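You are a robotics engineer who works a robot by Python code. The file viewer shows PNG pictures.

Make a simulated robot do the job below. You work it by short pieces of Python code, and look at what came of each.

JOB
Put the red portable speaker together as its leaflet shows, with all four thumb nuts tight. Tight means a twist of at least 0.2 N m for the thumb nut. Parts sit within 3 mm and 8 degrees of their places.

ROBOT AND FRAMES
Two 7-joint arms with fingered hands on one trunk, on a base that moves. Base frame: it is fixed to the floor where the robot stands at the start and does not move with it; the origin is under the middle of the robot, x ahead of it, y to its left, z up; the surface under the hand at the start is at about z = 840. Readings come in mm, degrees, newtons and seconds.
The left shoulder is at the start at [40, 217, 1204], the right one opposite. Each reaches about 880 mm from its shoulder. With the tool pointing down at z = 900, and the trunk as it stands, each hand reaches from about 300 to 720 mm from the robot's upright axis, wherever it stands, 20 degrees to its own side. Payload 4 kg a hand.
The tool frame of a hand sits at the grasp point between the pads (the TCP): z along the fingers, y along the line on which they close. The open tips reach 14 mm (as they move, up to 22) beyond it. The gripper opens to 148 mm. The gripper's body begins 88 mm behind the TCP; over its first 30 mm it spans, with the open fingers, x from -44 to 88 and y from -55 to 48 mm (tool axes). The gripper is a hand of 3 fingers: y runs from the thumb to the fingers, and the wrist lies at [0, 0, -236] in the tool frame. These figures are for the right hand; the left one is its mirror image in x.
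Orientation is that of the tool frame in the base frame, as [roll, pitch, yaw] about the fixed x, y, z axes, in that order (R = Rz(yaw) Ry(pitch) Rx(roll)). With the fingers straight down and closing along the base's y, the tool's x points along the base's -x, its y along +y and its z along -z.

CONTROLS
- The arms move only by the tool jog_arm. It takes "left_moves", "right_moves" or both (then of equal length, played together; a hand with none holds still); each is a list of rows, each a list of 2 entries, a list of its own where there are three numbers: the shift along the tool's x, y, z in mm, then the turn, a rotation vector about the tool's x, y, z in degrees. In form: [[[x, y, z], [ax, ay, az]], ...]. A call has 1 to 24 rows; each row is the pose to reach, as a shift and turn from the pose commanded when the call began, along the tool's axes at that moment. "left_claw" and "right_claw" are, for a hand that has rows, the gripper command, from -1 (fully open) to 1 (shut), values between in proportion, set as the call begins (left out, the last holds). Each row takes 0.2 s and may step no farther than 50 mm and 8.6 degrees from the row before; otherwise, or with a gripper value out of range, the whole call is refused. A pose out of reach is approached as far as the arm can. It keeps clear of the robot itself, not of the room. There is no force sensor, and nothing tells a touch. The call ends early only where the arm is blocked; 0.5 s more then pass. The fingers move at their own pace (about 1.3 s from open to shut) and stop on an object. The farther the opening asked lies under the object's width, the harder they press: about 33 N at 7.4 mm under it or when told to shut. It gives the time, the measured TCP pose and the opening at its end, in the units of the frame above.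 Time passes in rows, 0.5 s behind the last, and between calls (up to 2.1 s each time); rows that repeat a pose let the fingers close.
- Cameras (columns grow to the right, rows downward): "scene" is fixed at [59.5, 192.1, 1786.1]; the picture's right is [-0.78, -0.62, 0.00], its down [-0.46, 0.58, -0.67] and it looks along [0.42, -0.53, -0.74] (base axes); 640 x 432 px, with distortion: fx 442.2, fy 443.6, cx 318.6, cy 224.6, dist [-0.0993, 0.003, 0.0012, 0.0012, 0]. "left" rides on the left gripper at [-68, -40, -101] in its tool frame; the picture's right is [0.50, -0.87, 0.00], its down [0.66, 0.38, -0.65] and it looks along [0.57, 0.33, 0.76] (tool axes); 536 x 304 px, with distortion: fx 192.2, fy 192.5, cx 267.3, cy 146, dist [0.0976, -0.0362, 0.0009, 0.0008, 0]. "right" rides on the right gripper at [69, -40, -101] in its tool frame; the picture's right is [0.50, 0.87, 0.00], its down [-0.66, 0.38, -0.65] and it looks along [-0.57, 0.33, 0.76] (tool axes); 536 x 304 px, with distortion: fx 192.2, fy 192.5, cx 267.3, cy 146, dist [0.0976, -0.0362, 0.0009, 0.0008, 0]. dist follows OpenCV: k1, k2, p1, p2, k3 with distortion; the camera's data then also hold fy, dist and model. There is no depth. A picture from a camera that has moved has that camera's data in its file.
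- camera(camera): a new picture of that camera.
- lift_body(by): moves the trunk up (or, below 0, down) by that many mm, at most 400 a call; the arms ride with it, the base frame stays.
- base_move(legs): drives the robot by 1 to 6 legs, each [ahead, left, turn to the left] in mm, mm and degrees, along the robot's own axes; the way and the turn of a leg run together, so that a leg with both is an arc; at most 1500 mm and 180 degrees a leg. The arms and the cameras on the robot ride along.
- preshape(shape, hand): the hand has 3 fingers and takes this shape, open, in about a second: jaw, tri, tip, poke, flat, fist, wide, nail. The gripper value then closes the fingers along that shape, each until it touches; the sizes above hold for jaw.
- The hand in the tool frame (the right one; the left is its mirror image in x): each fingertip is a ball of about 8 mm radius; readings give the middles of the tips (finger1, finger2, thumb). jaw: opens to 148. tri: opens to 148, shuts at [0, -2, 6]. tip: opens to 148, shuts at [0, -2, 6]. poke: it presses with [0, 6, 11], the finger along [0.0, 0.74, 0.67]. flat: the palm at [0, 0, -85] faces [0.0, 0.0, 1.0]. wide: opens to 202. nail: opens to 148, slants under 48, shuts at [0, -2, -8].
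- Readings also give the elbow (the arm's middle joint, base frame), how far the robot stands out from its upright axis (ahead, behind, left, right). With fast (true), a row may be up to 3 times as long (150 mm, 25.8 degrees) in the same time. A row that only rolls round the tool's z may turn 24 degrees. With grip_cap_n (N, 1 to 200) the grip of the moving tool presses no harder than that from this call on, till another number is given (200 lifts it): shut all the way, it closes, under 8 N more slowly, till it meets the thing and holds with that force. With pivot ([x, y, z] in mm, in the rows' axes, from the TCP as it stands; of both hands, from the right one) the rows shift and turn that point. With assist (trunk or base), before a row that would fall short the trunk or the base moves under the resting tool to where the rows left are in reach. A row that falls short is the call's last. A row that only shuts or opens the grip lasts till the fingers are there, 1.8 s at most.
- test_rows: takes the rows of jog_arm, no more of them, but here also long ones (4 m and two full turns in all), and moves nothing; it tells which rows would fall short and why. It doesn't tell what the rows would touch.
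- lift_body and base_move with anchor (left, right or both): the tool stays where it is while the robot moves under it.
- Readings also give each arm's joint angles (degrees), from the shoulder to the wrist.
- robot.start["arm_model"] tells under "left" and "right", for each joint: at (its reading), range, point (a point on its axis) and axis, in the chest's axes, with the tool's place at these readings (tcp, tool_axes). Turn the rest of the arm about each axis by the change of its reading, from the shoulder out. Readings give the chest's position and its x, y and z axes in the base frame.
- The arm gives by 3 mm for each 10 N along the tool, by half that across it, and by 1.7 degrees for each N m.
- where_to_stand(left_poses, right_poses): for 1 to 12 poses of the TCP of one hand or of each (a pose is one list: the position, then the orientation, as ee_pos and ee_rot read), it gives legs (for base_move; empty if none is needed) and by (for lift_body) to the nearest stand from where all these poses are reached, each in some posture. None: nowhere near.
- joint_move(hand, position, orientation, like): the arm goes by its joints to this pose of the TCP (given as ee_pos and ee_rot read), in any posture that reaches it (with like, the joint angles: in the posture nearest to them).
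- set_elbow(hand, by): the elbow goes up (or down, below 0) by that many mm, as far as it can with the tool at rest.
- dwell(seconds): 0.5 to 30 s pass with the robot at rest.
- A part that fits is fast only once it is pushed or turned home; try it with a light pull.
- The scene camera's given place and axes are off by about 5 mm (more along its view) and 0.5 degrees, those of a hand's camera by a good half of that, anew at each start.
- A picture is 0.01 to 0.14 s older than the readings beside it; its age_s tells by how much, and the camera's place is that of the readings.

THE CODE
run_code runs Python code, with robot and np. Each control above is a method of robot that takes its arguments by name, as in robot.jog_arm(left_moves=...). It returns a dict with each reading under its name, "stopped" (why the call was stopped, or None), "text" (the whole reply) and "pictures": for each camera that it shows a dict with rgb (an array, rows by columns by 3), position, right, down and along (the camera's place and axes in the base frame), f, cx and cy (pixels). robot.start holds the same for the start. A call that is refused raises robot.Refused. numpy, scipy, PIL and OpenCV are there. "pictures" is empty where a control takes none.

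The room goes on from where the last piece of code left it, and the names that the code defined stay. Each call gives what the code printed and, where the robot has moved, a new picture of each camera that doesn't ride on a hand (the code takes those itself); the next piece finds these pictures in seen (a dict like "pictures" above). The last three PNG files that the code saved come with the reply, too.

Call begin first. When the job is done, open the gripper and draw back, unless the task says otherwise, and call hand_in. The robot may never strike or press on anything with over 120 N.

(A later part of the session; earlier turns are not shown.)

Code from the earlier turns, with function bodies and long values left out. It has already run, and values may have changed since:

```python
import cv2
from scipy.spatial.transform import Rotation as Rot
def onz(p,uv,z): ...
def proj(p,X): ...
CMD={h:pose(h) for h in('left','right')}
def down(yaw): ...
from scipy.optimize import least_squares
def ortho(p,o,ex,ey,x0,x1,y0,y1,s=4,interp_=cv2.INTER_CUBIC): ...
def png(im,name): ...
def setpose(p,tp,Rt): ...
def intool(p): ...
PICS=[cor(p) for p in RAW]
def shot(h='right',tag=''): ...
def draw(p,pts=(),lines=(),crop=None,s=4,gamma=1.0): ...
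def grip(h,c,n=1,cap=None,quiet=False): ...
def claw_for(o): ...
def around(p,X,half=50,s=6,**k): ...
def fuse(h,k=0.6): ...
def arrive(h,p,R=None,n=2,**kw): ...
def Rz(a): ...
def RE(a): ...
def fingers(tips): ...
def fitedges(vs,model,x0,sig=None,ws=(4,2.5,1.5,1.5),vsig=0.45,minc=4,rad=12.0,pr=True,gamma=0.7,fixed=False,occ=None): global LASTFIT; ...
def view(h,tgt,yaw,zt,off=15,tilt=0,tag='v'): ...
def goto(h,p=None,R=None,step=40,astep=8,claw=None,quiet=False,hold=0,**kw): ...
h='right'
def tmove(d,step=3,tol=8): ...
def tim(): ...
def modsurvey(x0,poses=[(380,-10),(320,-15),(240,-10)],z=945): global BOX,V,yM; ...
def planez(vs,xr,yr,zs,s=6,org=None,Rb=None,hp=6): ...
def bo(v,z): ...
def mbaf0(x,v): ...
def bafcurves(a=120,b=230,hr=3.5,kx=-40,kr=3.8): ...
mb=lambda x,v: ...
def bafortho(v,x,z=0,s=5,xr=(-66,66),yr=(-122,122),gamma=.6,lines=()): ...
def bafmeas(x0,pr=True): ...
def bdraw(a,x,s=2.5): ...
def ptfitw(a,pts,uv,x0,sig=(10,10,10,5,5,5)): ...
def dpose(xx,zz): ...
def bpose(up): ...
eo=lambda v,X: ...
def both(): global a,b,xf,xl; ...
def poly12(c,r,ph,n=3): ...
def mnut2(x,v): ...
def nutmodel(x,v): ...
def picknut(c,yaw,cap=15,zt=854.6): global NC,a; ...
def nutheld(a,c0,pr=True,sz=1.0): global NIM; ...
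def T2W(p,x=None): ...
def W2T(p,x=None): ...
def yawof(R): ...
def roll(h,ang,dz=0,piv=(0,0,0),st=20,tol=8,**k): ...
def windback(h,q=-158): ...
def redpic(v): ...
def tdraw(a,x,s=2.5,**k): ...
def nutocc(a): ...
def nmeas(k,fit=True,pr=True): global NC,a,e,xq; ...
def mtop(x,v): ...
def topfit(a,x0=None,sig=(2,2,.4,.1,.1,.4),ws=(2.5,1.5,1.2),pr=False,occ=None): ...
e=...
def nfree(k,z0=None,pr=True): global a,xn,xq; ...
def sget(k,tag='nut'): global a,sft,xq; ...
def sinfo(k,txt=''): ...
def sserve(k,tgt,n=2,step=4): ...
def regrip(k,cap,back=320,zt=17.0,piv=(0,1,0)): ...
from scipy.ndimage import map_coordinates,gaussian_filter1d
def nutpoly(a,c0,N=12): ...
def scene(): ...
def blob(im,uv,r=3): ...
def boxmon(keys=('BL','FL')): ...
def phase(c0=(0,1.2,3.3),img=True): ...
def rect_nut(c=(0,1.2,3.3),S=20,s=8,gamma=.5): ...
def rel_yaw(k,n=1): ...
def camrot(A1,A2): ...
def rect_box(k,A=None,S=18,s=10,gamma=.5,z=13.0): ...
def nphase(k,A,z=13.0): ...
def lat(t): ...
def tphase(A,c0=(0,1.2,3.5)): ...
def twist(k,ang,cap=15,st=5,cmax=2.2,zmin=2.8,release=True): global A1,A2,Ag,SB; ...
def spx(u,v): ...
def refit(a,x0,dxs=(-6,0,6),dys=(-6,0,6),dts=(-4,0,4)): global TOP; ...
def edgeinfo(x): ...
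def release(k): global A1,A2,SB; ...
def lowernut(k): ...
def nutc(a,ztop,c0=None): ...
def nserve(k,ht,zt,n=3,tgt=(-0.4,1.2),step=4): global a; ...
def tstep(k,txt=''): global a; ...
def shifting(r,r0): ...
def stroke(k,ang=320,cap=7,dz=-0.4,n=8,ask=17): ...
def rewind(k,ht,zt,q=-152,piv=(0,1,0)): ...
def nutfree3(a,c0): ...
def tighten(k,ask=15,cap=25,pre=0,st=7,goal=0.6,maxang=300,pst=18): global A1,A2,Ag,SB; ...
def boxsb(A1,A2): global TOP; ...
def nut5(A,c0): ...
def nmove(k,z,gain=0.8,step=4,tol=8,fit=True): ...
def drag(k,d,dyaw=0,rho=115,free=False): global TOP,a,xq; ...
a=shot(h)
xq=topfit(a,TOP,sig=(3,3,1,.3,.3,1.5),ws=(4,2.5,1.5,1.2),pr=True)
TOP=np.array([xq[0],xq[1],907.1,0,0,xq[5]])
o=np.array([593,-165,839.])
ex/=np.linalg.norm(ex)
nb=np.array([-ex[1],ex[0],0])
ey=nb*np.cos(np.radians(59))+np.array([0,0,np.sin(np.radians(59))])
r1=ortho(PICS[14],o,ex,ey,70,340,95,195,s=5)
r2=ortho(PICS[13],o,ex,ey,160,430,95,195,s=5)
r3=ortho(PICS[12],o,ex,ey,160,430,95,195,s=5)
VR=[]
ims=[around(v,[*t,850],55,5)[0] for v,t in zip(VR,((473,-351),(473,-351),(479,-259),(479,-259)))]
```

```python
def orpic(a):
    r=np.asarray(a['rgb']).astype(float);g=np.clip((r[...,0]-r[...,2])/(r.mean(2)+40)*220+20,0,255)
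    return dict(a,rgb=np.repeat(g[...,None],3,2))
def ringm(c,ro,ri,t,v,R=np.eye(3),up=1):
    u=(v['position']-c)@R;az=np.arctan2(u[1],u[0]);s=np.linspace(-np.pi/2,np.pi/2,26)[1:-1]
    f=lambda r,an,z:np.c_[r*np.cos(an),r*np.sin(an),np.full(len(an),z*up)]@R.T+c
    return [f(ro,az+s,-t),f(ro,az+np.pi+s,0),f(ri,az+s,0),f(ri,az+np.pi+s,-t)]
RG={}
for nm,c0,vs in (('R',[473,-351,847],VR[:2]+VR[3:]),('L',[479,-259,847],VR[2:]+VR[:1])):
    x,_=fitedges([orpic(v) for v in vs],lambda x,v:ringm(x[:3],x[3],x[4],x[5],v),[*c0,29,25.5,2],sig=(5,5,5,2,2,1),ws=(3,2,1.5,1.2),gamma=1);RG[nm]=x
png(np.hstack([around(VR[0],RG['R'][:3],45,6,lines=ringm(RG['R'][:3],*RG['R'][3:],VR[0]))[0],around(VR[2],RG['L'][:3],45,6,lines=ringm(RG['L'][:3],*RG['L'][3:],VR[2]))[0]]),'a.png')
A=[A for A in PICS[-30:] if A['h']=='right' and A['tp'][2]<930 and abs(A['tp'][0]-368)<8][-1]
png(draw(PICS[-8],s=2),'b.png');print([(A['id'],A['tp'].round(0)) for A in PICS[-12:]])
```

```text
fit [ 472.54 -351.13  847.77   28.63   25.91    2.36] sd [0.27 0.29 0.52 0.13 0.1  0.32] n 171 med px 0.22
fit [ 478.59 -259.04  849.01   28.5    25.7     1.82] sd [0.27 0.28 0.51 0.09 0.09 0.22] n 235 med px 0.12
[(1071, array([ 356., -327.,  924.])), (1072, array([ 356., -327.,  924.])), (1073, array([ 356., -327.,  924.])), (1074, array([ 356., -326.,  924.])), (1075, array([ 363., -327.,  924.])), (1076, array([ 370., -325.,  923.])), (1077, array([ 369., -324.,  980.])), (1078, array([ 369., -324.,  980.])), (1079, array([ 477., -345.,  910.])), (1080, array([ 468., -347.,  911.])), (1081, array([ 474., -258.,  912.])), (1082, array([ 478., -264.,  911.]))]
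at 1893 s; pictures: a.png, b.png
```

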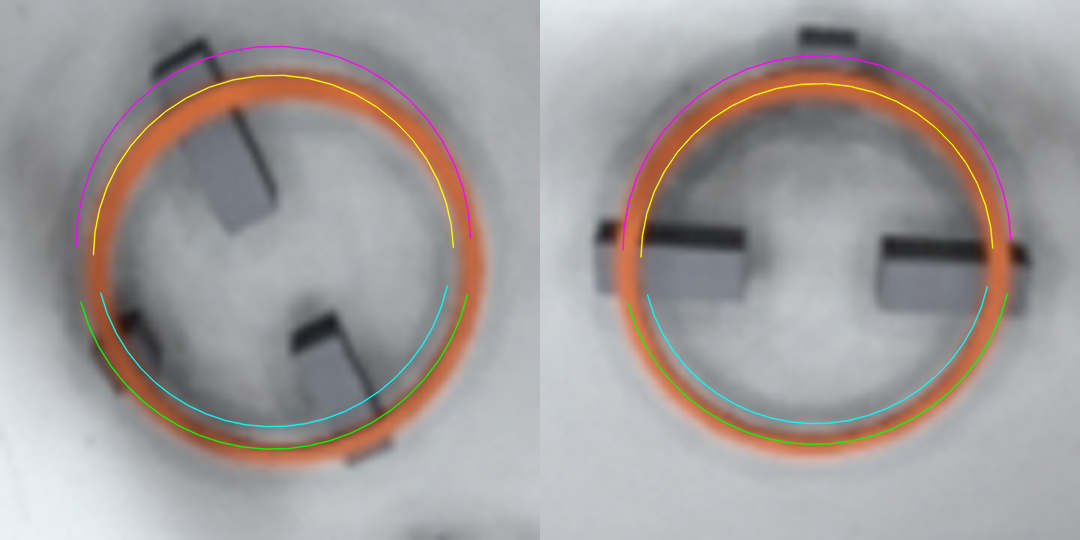

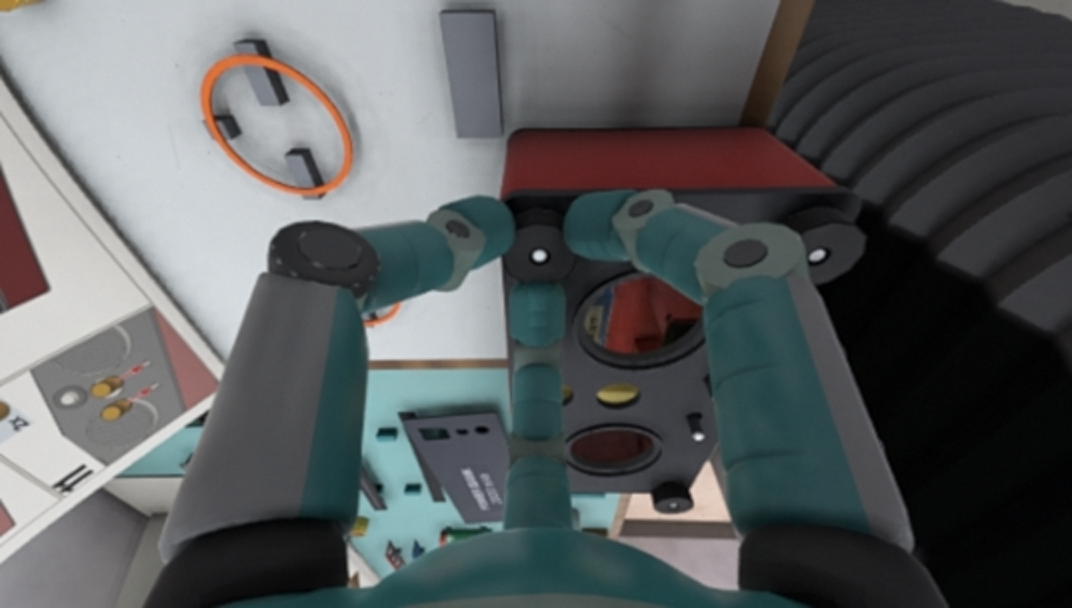

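```python
def orange_px(v,c,rmax=40):
    r=np.asarray(v['rgb']).astype(float);g=(r[...,0]-r[...,2])/(r.mean(2)+40)
    ys,xs=np.nonzero((g>0.35)&(r[...,0]>r[...,1]*1.35)&(r[...,1]>r[...,2]*1.12));uv=np.c_[xs,ys].astype(float)
    X=onz(v,uv,c[2]);ok=np.linalg.norm(X[:,:2]-c[:2],axis=1)<rmax
    return uv[ok],g[ys,xs][ok]
def ringfit(vs,c0,r0=27.3,fixr=False):
    P=[orange_px(v,np.array(c0,float)) for v in vs]
    def f(x):
        out=[]
        for v,(uv,w) in zip(vs,P):
            X=onz(v,uv,x[2]);out.append((np.linalg.norm(X[:,:2]-x[:2],axis=1)-x[3])*np.sqrt(w))
        return np.r_[np.concatenate(out),(x[3]-r0)*(100 if fixr else .01)]
    r=least_squares(f,[*c0,r0],loss='soft_l1',f_scale=2);return r.x
RG['R']=ringfit([VR[0],VR[1],VR[3]],[473,-351,851]);RG['L']=ringfit([VR[2],VR[3],VR[0]],[479,-259,851]);print(RG)
for nm,vs in (('R',VR[:2]),('L',VR[2:])):
    x,vv=fitedges([orpic(v) for v in vs],lambda x,v:ringm(x[:3],x[3],x[4],x[5],v),[*(RG[nm][:3]+[0,0,1]),RG[nm][3]+1.5,RG[nm][3]-1.5,2],sig=(5,5,5,2,2,1),ws=(1.5,1.2),gamma=1);RG[nm]=x
png(np.hstack([around(VR[0],RG['R'][:3],45,6,lines=ringm(RG['R'][:3],*RG['R'][3:],VR[0]))[0],around(VR[2],RG['L'][:3],45,6,lines=ringm(RG['L'][:3],*RG['L'][3:],VR[2]))[0]]),'a.png')
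```

```text
{'R': array([ 471.9, -348.6,  849.7,   27. ]), 'L': array([ 477.7, -258.7,  849.2,   27.1])}
fit [ 471.81 -348.85  850.86   28.29   25.38    1.24] sd [0.33 0.49 1.17 0.2  0.18 0.26] n 191 med px 0.11
fit [ 478.27 -258.31  851.4    28.27   25.34    1.23] sd [0.43 0.4  1.14 0.2  0.18 0.28] n 190 med px 0.10
at 1893 s; pictures: a.png
```

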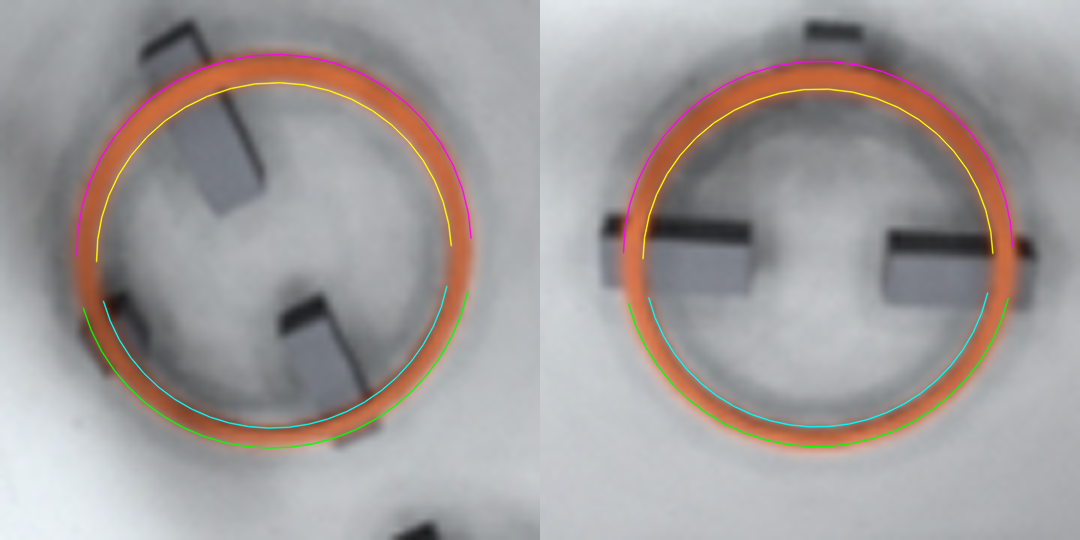

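```python
goto(h,CMD[h][0]+[-10,0,60],quiet=True)
HC={'R':np.array([0,-55,0.]),'L':np.array([0,55,0.])}
VH=[]
for yw in (58,-62,-150):
    VH.append(view(h,T2W(HC['R'],TOP),yw,942,off=10,tag='hole'))
XH=[topfit(v,sig=(2,2,1,.3,.3,.6),pr=True) for v in VH]
def boxtop(v,x,c,z,S=45,s=8,gamma=.5):
    Rb=RE(x[3:6]);im=ortho(v,T2W([c[0],c[1],z],x),-Rb[:,1],Rb[:,0],-S,S,-S,S,s)
    return (255*(im/255.)**gamma).astype(np.uint8)
ims=[]
for v,x in zip(VH,XH):
    im=boxtop(v,x,HC['R'],0,S=40,s=6).copy();ims.append(im)
png(np.hstack(ims),'a.png');png(np.hstack([around(v,T2W(HC['R'],x),55,4.5,gamma=.5)[0] for v,x in zip(VH,XH)]),'b.png')
```

```text
1083 [ 327. -215. 1044.] [ 105.   35. -109.  122. -112.   89.  -90.]
1084 [ 381. -313. 1043.] [  93.   34.  -94.  123. -122.  105.   28.]
1085 [ 293. -335. 1044.] [  83.   33.  -81.  120. -133.  121.  105.]
fit [ 326.82 -223.45  907.97    0.48    0.     -2.1 ] sd [0.09 0.07 0.19 0.1  0.15 0.08] n 94 med px 0.12
fit [ 327.31 -224.73  907.52   -0.28    0.49   -2.25] sd [0.06 0.05 0.1  0.1  0.15 0.09] n 138 med px 0.24
fit [ 325.78 -223.34  907.67   -0.28    0.22   -2.19] sd [0.05 0.05 0.09 0.06 0.12 0.05] n 170 med px 0.17
at 1902 s; pictures: scene, a.png, b.png
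```

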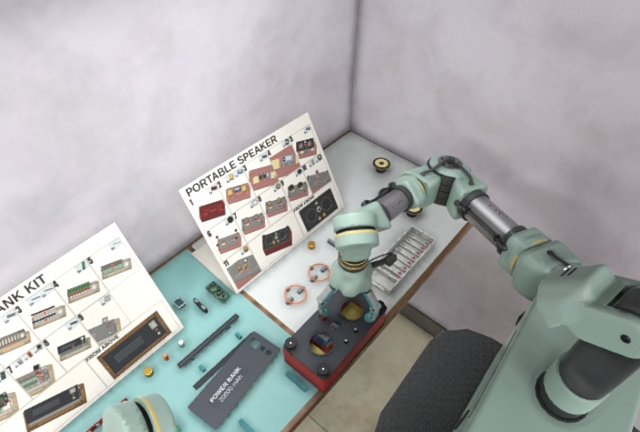

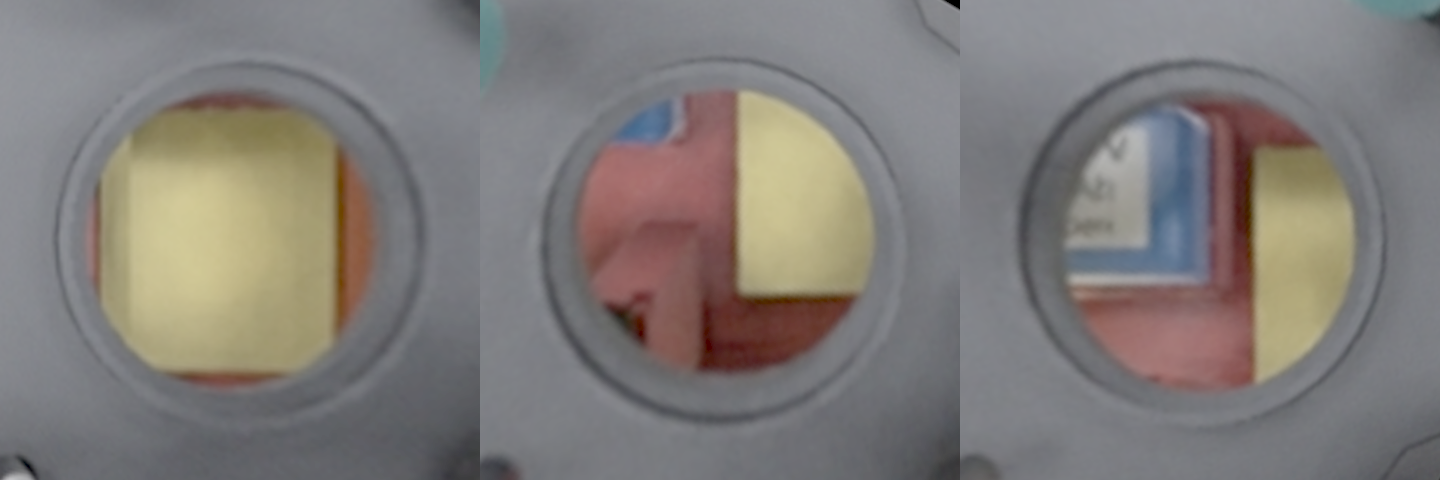

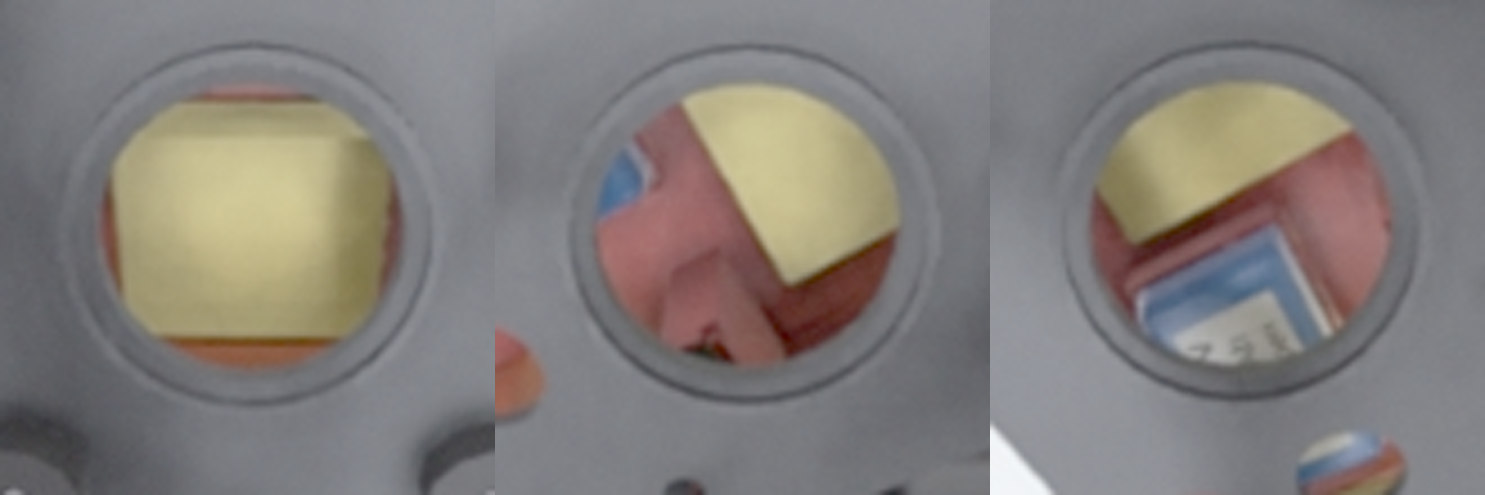

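```python
import PIL.Image
def radprof(v,x,c,dirs,half=20,z=0):
    rs=np.arange(20,38,.1);out=[]
    u=W2T(v['position'],x)-c;az=np.arctan2(u[1],u[0])
    for d in dirs:
        an=az+np.radians(d+np.linspace(-half,half,21));P=np.stack([c[0]+np.outer(np.cos(an),rs),c[1]+np.outer(np.sin(an),rs),np.full((21,len(rs)),z)],-1)
        uv=proj(v,P.reshape(-1,3)@RE(x[3:6]).T+x[:3]);I=np.asarray(v['rgb']).astype(float)[...,2]
        out.append(map_coordinates(I,[uv[:,1],uv[:,0]],order=3).reshape(21,-1).mean(0))
    return rs,out,u
im=np.full((600,1500,3),255,np.uint8)
for j,(v,x) in enumerate(zip(VH,XH)):
    rs,o_,u=radprof(v,x,HC['R'],(0,180,90,270));print(u.round(0),'slope near',(np.hypot(*u[:2])-30)/u[2],'far',(np.hypot(*u[:2])+30)/u[2])
    for p_,col in zip(o_,((255,0,0),(0,0,255),(0,160,0),(0,200,200))):
        cv2.polylines(im,[np.c_[j*500+(rs-20)*27,600-p_*6].astype(np.int32)],False,col,1)
    for r_ in range(20,38): cv2.line(im,(j*500+(r_-20)*27,590),(j*500+(r_-20)*27,0),(225,225,225),1);cv2.putText(im,str(r_),(j*500+(r_-20)*27-8,598),0,.35,(0,0,0),1)
png(im,'a.png')
```

```text
[ -0.  65. 135.] slope near 0.25808853310827795 far 0.7010432203347816
[ 56. -32. 136.] slope near 0.25223205393002296 far 0.6945314079442044
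[-29. -59. 136.] slope near 0.26253454106439084 far 0.704769932936169
at 1902 s; pictures: a.png
```

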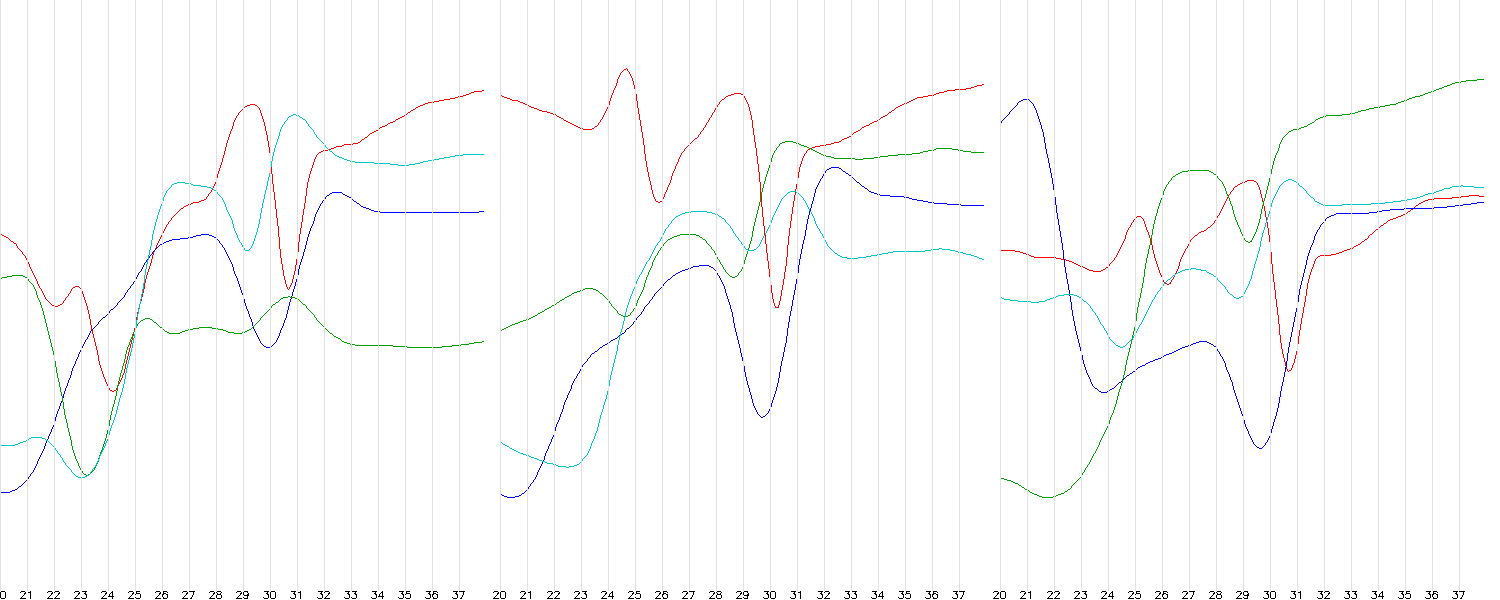

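```python
def ringtool(a,c0,free=False,ro=28.4,ri=25.4,t=1.3,ws=(3,2,1.2),sz=.05):
    """ring's top centre (and tilt) in the tool frame"""
    pt=intool(a);op=orpic(pt)
    m=lambda x,v:ringm(x[:3],ro,ri,t,v,Rot.from_rotvec(np.radians([x[3],x[4],0])).as_matrix(),up=-1)
    x,_=fitedges([op],m,[*c0[:3],*(c0[3:5] if len(c0)>3 else (0,0))],sig=(3,3,3 if free else sz,*((6,6) if free else (.05,.05))),ws=ws,rad=9.0,gamma=1,pr=False)
    return x,draw(pt,lines=m(x,pt),crop=(198,65,338,185),s=4,gamma=.7),LASTFIT['n']
def ringserve(c,ztop,ztcp,n=2,tgt=(-0.2,0.6),step=4):
    global a
    for i in range(n+1):
        a=shot(h);c0=(np.array([c[0],c[1],ztop])-a['tp'])@a['tR'];x,im,m=ringtool(a,c0)
        d=a['tR']@np.r_[x[:2]-tgt,0];d[2]=ztcp-a['tp'][2]
        if i==n or np.abs(d).max()<0.5: break
        goto(h,CMD[h][0]+d*[.85,.85,.8],quiet=True,step=step)
    print('ring in tool',x[:3].round(1),'n',m,'tcp',a['tp'].round(1),'lag',(a['tp']-CMD[h][0]).round(1),'tips',a['tips'].round(1).tolist());return x,im
c=RG['R'][:3].copy();c[2]=850.7
goto(h,[400,-330,975],down(-30),quiet=True);grip(h,claw_for(68),n=2,cap=3,quiet=True)
goto(h,[c[0],c[1],935],quiet=True);arrive(h,[c[0],c[1],885],n=1,step=15)
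x,i1=ringserve(c,c[2],875,n=2);print(ringtool(a,x,free=True)[0]);print([np.round(F,0).tolist() for F in fingers(a['tips'])])
png(i1,'a.png');png(draw(a,s=2),'b.png')
```

```text
arrive right [ 471.2 -349.   885.5] err [-0.6 -0.2  0.5] [ 0.2  0.2 -0.2] q [  91.   34. -102.   86. -116.   94.  -36.]
ring in tool [ 0.   0.1 24.7] n 92 tcp [ 472.5 -349.4  875.3] lag [-0.3 -0.5 -0.2] tips [[36.3, 20.6, 6.2], [-36.3, 20.5, 6.4], [0.4, -41.7, 6.3]]
[-0.1  0.2 24.9  0.  -0.1]
[[[36.0, 21.0, 6.0], [50.0, 28.0, -8.0], [56.0, 32.0, -42.0], [34.0, 19.0, -89.0]], [[-36.0, 20.0, 6.0], [-50.0, 28.0, -8.0], [-56.0, 32.0, -42.0], [-34.0, 19.0, -89.0]], [[0.0, -42.0, 6.0], [1.0, -57.0, -8.0], [1.0, -65.0, -42.0], [0.0, -39.0, -89.0]]]
at 1911 s; pictures: scene, a.png, b.png
```

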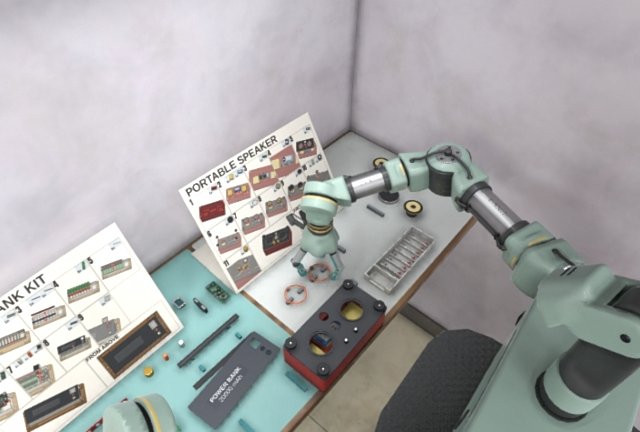

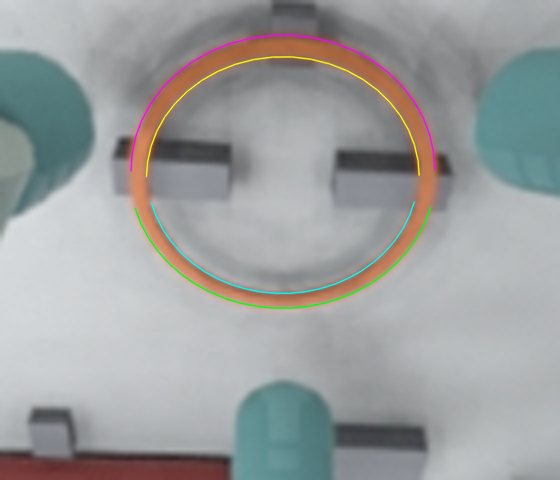

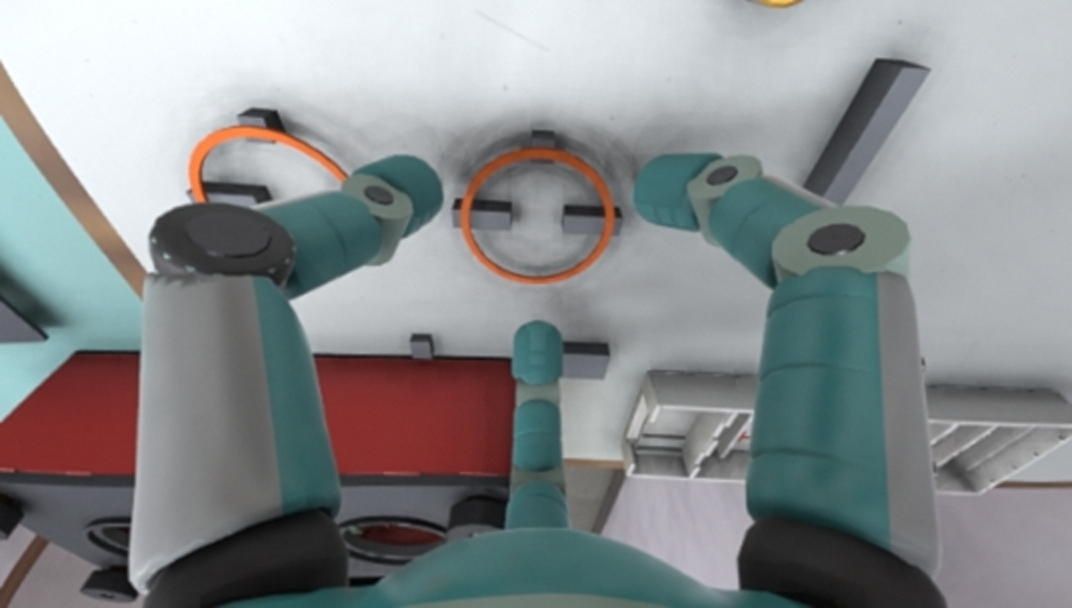

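```python
ringserve(c,c[2],862,n=1,step=5);x,i1=ringserve(c,c[2],855.6,n=2,step=3)
grip(h,claw_for(50),n=5,cap=2.5);a=shot(h);x2,i2,m=ringtool(a,x,free=True);print(x2,m,a['tp'],a['tips'])
png(np.hstack([i1,i2]),'a.png')
```

```text
ring in tool [-0.   1.  13.9] n 93 tcp [ 474.1 -347.7  864.6] lag [ 1.   0.9 -0.2] tips [[36.3, 20.6, 6.2], [-36.3, 20.5, 6.4], [0.4, -41.7, 6.3]]
ring in tool [-0.   0.2  5.2] n 91 tcp [ 472.7 -349.   855.8] lag [-0.4  0.1 -0.1] tips [[36.3, 20.6, 6.2], [-36.3, 20.5, 6.4], [0.4, -41.7, 6.3]]
right jaw claw 0.324 open 54.1 [[29.2, 17.5, 5.5], [-30.5, 18.5, 6.3], [0.7, -35.9, 5.7]]
[-0.8  0.4  5.3 -0.5  0. ] 86 [ 472.7 -349.2  855.9] [[ 29.2  17.5   5.5]
 [-30.5  18.5   6.3]
 [  0.7 -35.9   5.7]]
at 1915 s; pictures: scene, a.png
```

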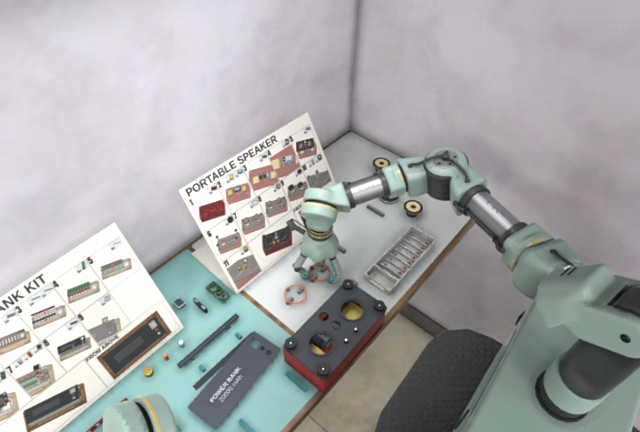

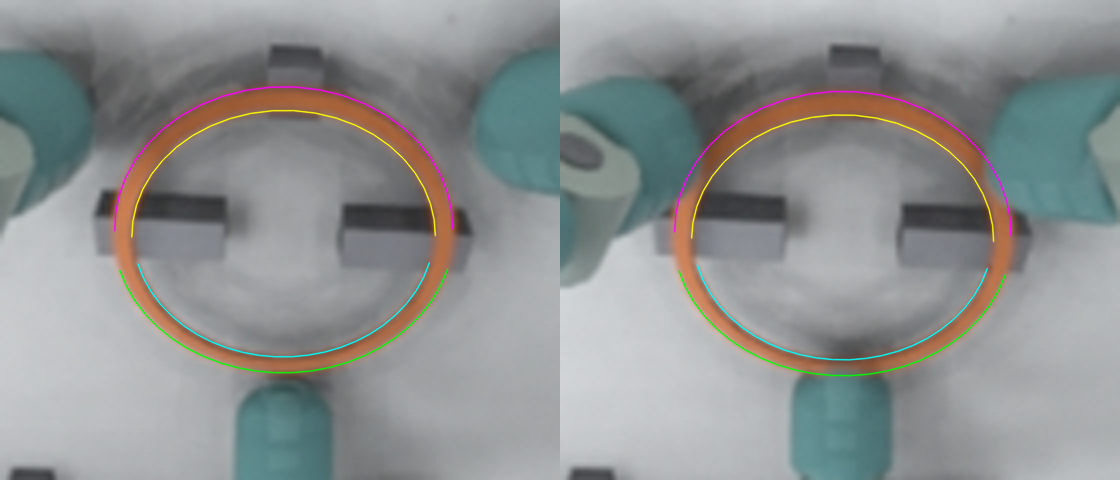

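```python
goto(h,CMD[h][0]+[0,0,6],step=2,quiet=True);a=shot(h);x2,i1,m=ringtool(a,x2,free=True);print(x2,m,a['tips'].tolist(),a['opening'])
goto(h,CMD[h][0]+[0,0,24],step=6,quiet=True);a=shot(h);x2,i2,m=ringtool(a,x2,free=True);print(x2,m,a['tips'].tolist(),a['opening'])
png(np.hstack([i1,i2]),'a.png')
```

```text
[-0.6  0.1  5.1 -0.6  0.2] 85 [[28.7, 16.3, 5.9], [-30.8, 17.5, 6.6], [0.7, -35.9, 5.7]] 54.8
[-0.3 -0.   4.5  0.2  0.5] 86 [[28.7, 16.3, 5.9], [-30.8, 17.5, 6.6], [0.7, -35.9, 5.7]] 53.9
at 1917 s; pictures: scene, a.png
```

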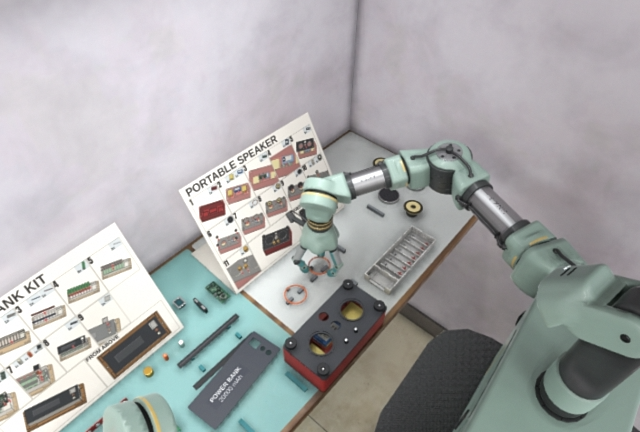

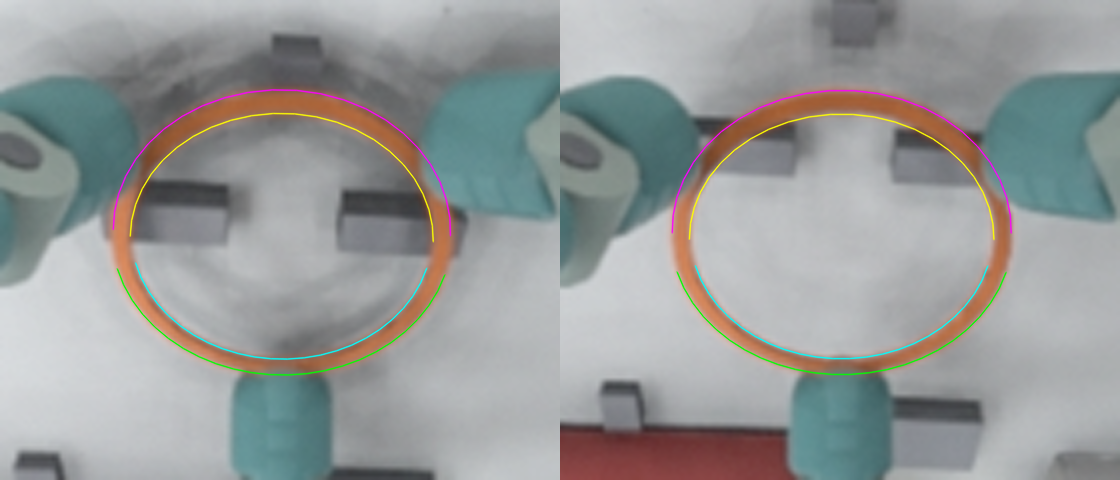

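```python
RC=x2.copy();hk='R'
def discocc(c,R,r,ri=0):
    def f(v,X,x):
        n=R[:,2];D=X-v['position'];t=((c-v['position'])@n)/(D@n);Q=v['position']+D*t[:,None];rr=np.linalg.norm(Q-c,axis=1);return (rr<r)&(rr>ri)&(t<1)
    return f
def rmeas(hk,pr=True):
    global a,xq,RC,e
    a=shot(h,'ring');RC,im,m=ringtool(a,RC,free=True,ws=(2,1.2))
    cw=a['tp']+a['tR']@RC[:3]
    xq=topfit(a,sig=(2,2,.6,.15,.15,.5),occ=discocc(cw,a['tR'],31.5,22.5))
    e=W2T(cw,xq)-HC[hk]-[0,0,1.3]
    if pr: print('ring bottom - seat',np.array2string(e,precision=2),'| in tool',RC.round(1),'lag',(a['tp']-CMD[h][0]).round(1),'box d',(xq-TOP)[[0,1,2,5]].round(1),'n',LASTFIT['n'],'tips z',a['tips'][:,2],a['opening'])
    return draw(a,crop=(198,65,338,185),s=4,gamma=.6)
def emove(meas,hk,z,gain=.8,step=4,tol=8):
    goto(h,CMD[h][0]+Rz(TOP[5])@np.r_[-gain*e[:2],z-e[2]],step=step,quiet=True,tol=tol);return meas(hk)
goto(h,CMD[h][0]+[0,0,75],step=15,quiet=True)
S=T2W(HC[hk],TOP);goto(h,S+[0,0,55],down(-62),step=20,astep=6,quiet=True)
arrive(h,S+[0,0,36],n=1,step=8);ims=[rmeas(hk)]
ims.append(emove(rmeas,hk,19));ims.append(emove(rmeas,hk,14.5))
png(np.hstack(ims),'a.png');png(tdraw(a,xq,s=2),'b.png')
```

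```text
arrive right [ 324.  -279.   942.2] err [-0.5  0.4 -0.9] [ 0.2  0.  -0.1] q [  94.   36.  -94.  122. -122.  105.   25.]
ring bottom - seat [ 0.07 -0.7  30.76] | in tool [0.6 0.1 3.4 3.9 1.3] lag [-0.5  0.4 -0.9] box d [ 0.1  0.5 -0.2 -0.5] n 104 tips z [5.9 6.6 5.7] 53.4
ring bottom - seat [-0.17 -0.43 20.17] | in tool [ 0.9 -0.1  2.7  4.5  1.8] lag [-0.7 -0.4  0.9] box d [ 0.2 -0.2  1.  -0.4] n 105 tips z [5.9 6.6 5.7] 53.4
ring bottom - seat [-0.55  0.75 12.26] | in tool [-0.1  0.3  4.8  5.  -0. ] lag [-0.1 -0.7  0.4] box d [ 0.5 -0.6  0.7 -0.4] n 105 tips z [5.9 6.6 5.7] 53.4
at 1924 s; pictures: scene, a.png, b.png
```

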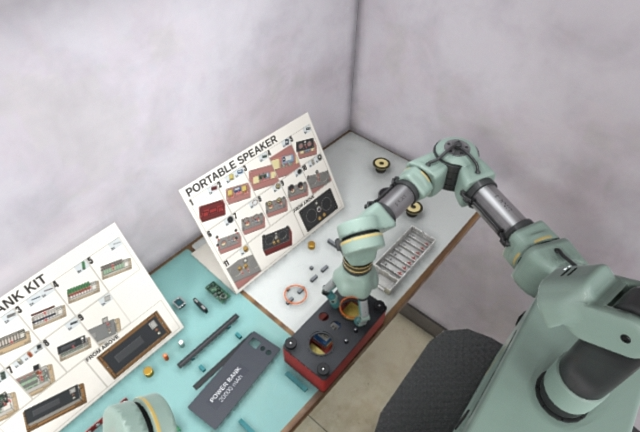

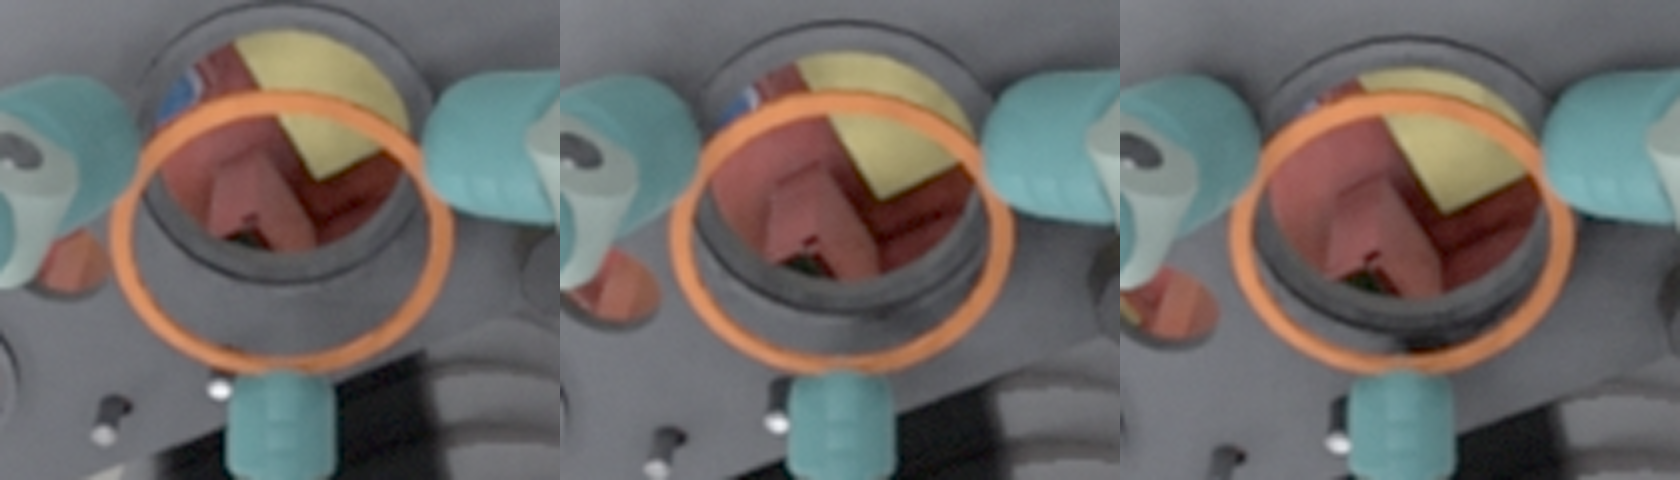

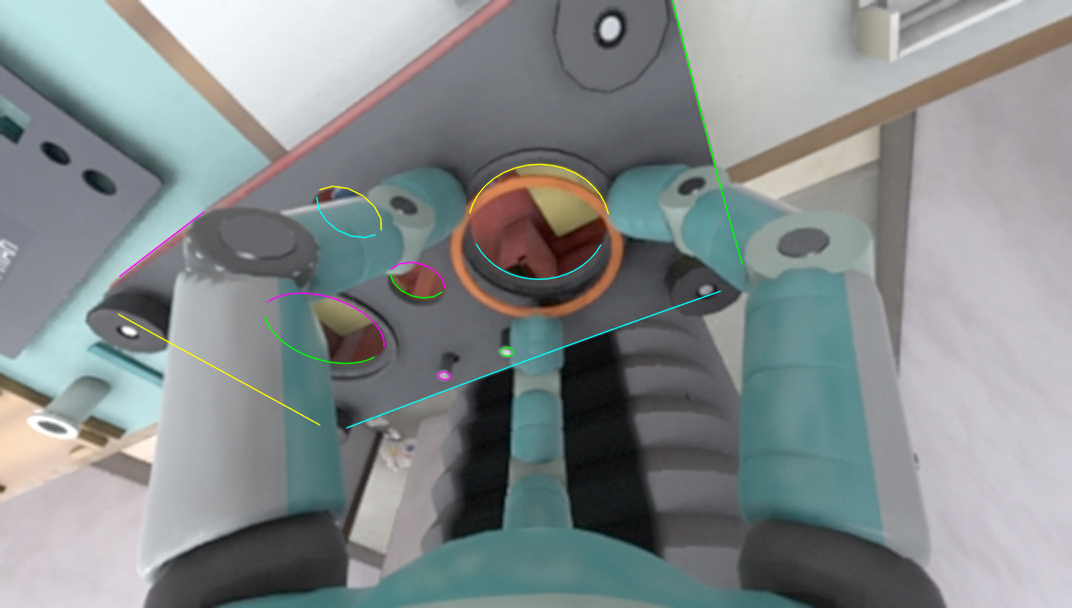

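```python
def orpic(a):
    r=np.asarray(a['rgb']).astype(float);g=np.clip(30+1.3*(np.minimum(r[...,0]-r[...,2],2.2*(r[...,0]-r[...,1]))-np.maximum(0,1.2*((r[...,0]-r[...,1])-2.0*(r[...,1]-r[...,2])))),0,255)
    return dict(a,rgb=np.repeat(g[...,None],3,2))
RZ=4.6
def rmeas(hk,pr=True):
    global a,xq,RC,e
    a=shot(h,'ring');RC,im,m=ringtool(a,[RC[0],RC[1],RZ,0,0],ws=(2,1.2))
    cw=a['tp']+a['tR']@RC[:3]
    xq=topfit(a,sig=(2,2,.6,.15,.15,.5),occ=discocc(cw,a['tR'],31.5,22.5))
    e=W2T(cw,xq)-HC[hk]-[0,0,1.3]
    if pr: print('ring bottom - seat',np.array2string(e,precision=2),'| in tool',RC.round(2),m,'lag',(a['tp']-CMD[h][0]).round(1),'box d',(xq-TOP)[[0,1,2,5]].round(1),'n',LASTFIT['n'],'tips z',a['tips'][:,2],a['opening'])
    return im
ims=[rmeas(hk)];print(ringtool(a,RC,free=True,ws=(1.5,1.2))[0])
for i in range(3):
    if np.hypot(*e[:2])<0.3: break
    ims.append(emove(rmeas,hk,12.0,gain=.7))
png(np.hstack(ims[-2:]+[draw(orpic(a),crop=(198,65,338,185),s=4)]),'a.png')
```

```text
ring bottom - seat [-0.46  1.14 12.39] | in tool [-0.4 -0.   4.6  0.   0. ] 86 lag [-0.1 -0.7  0.4] box d [ 0.5 -0.6  0.7 -0.4] n 105 tips z [5.9 6.6 5.7] 53.4
[-0.2 -0.   4.4  0.9  0.3]
ring bottom - seat [-0.36  0.06 12.33] | in tool [-0.5 -0.   4.6  0.   0. ] 85 lag [-0.2 -0.6 -0.2] box d [ 0.6 -0.2 -0.2 -0.3] n 105 tips z [5.9 6.6 5.7] 53.4
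ring bottom - seat [-0.4  -0.04 12.2 ] | in tool [-0.5 -0.   4.6  0.   0. ] 85 lag [-0.5 -0.6  0.1] box d [ 0.7 -0.1 -0.2 -0.3] n 105 tips z [5.9 6.6 5.7] 53.4
ring bottom - seat [ 0.06  0.17 12.14] | in tool [-0.5 -0.   4.6  0.   0. ] 86 lag [-0.4 -0.5  0.1] box d [ 0.6 -0.1 -0.2 -0.3] n 101 tips z [5.9 6.6 5.7] 53.4
at 1925 s; pictures: scene, a.png
```

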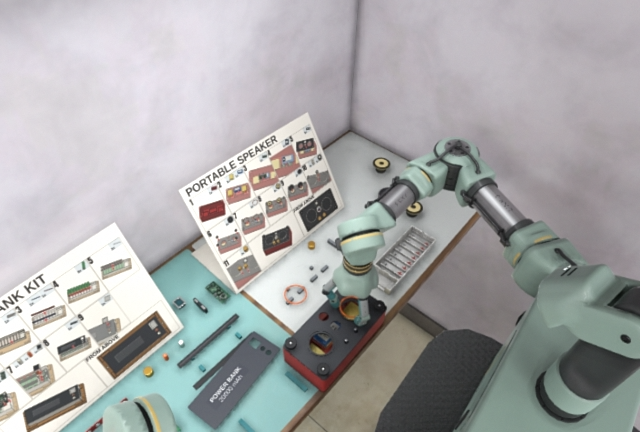

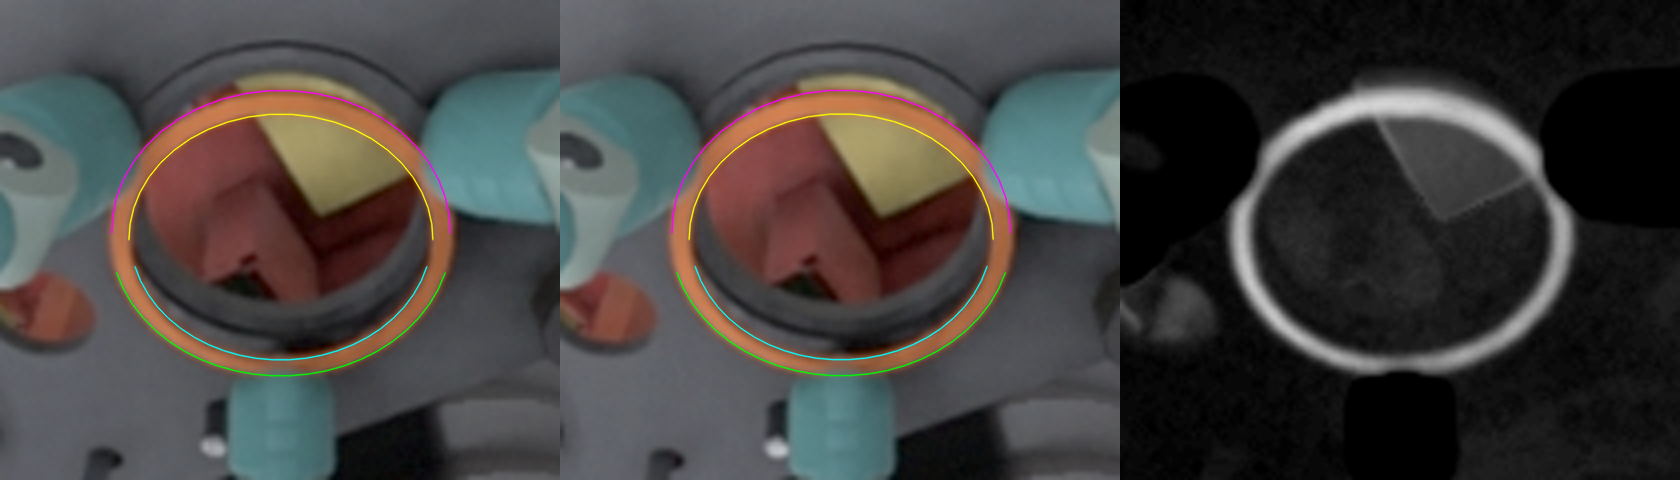

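```python
grip(h,claw_for(63),n=4,cap=2.5);a=shot(h);i1=draw(a,crop=(198,55,338,175),s=5,gamma=.6)
goto(h,CMD[h][0]+[0,0,15],step=5,quiet=True);a=shot(h);xq=topfit(a,sig=(2,2,.6,.15,.15,.5))
png(np.hstack([i1,cv2.resize(boxtop(a,xq,HC[hk],1.3,S=40,s=8),(600,600))]),'a.png')
```

```text
right jaw claw 0.149 open 62.2 [[33.9, 19.0, 5.8], [-34.1, 19.6, 6.4], [-0.1, -38.3, 6.7]]
at 1928 s; pictures: scene, a.png
```

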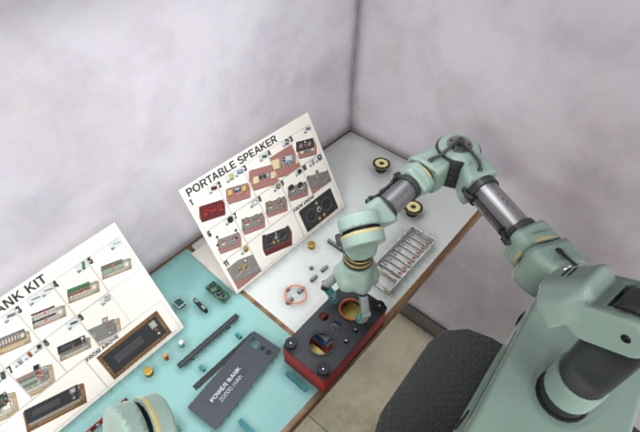

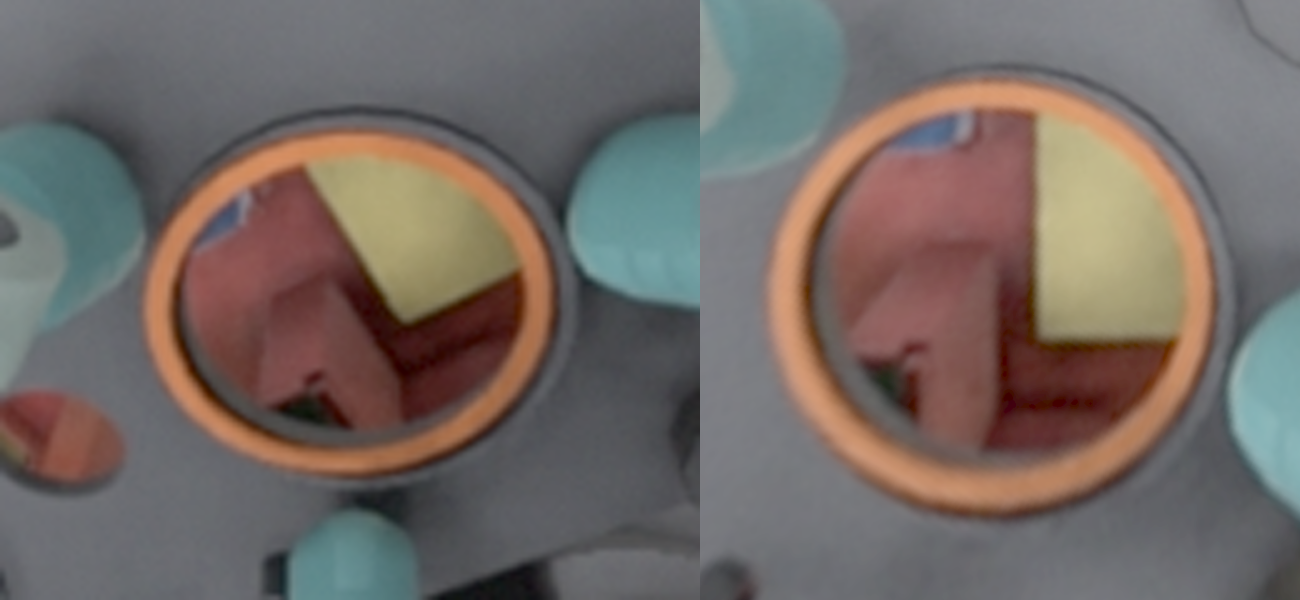

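```python
def ringpose(vs,hk,x0=(0,0,2,0,0)):
    xs=[topfit(v,sig=(2,2,.6,.15,.15,.5),occ=discocc(T2W(HC[hk],TOP),np.eye(3),33)) for v in vs]
    vv=[]
    for v,x in zip(vs,xs):
        Rb=RE(x[3:6]);vv.append(orpic(setpose(v,(v['tp']-x[:3])@Rb,Rb.T@v['tR'])))
    m=lambda x,v:ringm(HC[hk]+x[:3],28.4,25.4,1.3,v,Rot.from_rotvec(np.radians([x[3],x[4],0])).as_matrix())
    x,_=fitedges(vv,m,x0,sig=(3,3,3,5,5),ws=(3,2,1.2),rad=9.5,gamma=1,fixed=True)
    return x,xs
grip(h,claw_for(90),n=2,quiet=True)
V=[view(h,T2W(HC[hk],TOP),yw,945,off=10,tag='ringchk') for yw in (-62,58,-150)]
x,xs=ringpose(V,hk)
png(np.hstack([boxtop(v,x_,HC[hk],1.3,S=40,s=6) for v,x_ in zip(V,xs)]),'a.png')
```

```text
1110 [ 380. -315. 1047.] [  94.   35.  -94.  123. -122.  105.   27.]
1111 [ 325. -214. 1046.] [ 105.   35. -109.  122. -111.   90.  -90.]
1112 [ 293. -336. 1047.] [  84.   33.  -81.  120. -132.  120.  105.]
fit [ 1.01  0.56  3.38  1.12 -3.54] sd [0.03 0.03 0.06 0.17 0.19] n 288 med px 0.20
at 1940 s; pictures: scene, a.png
```

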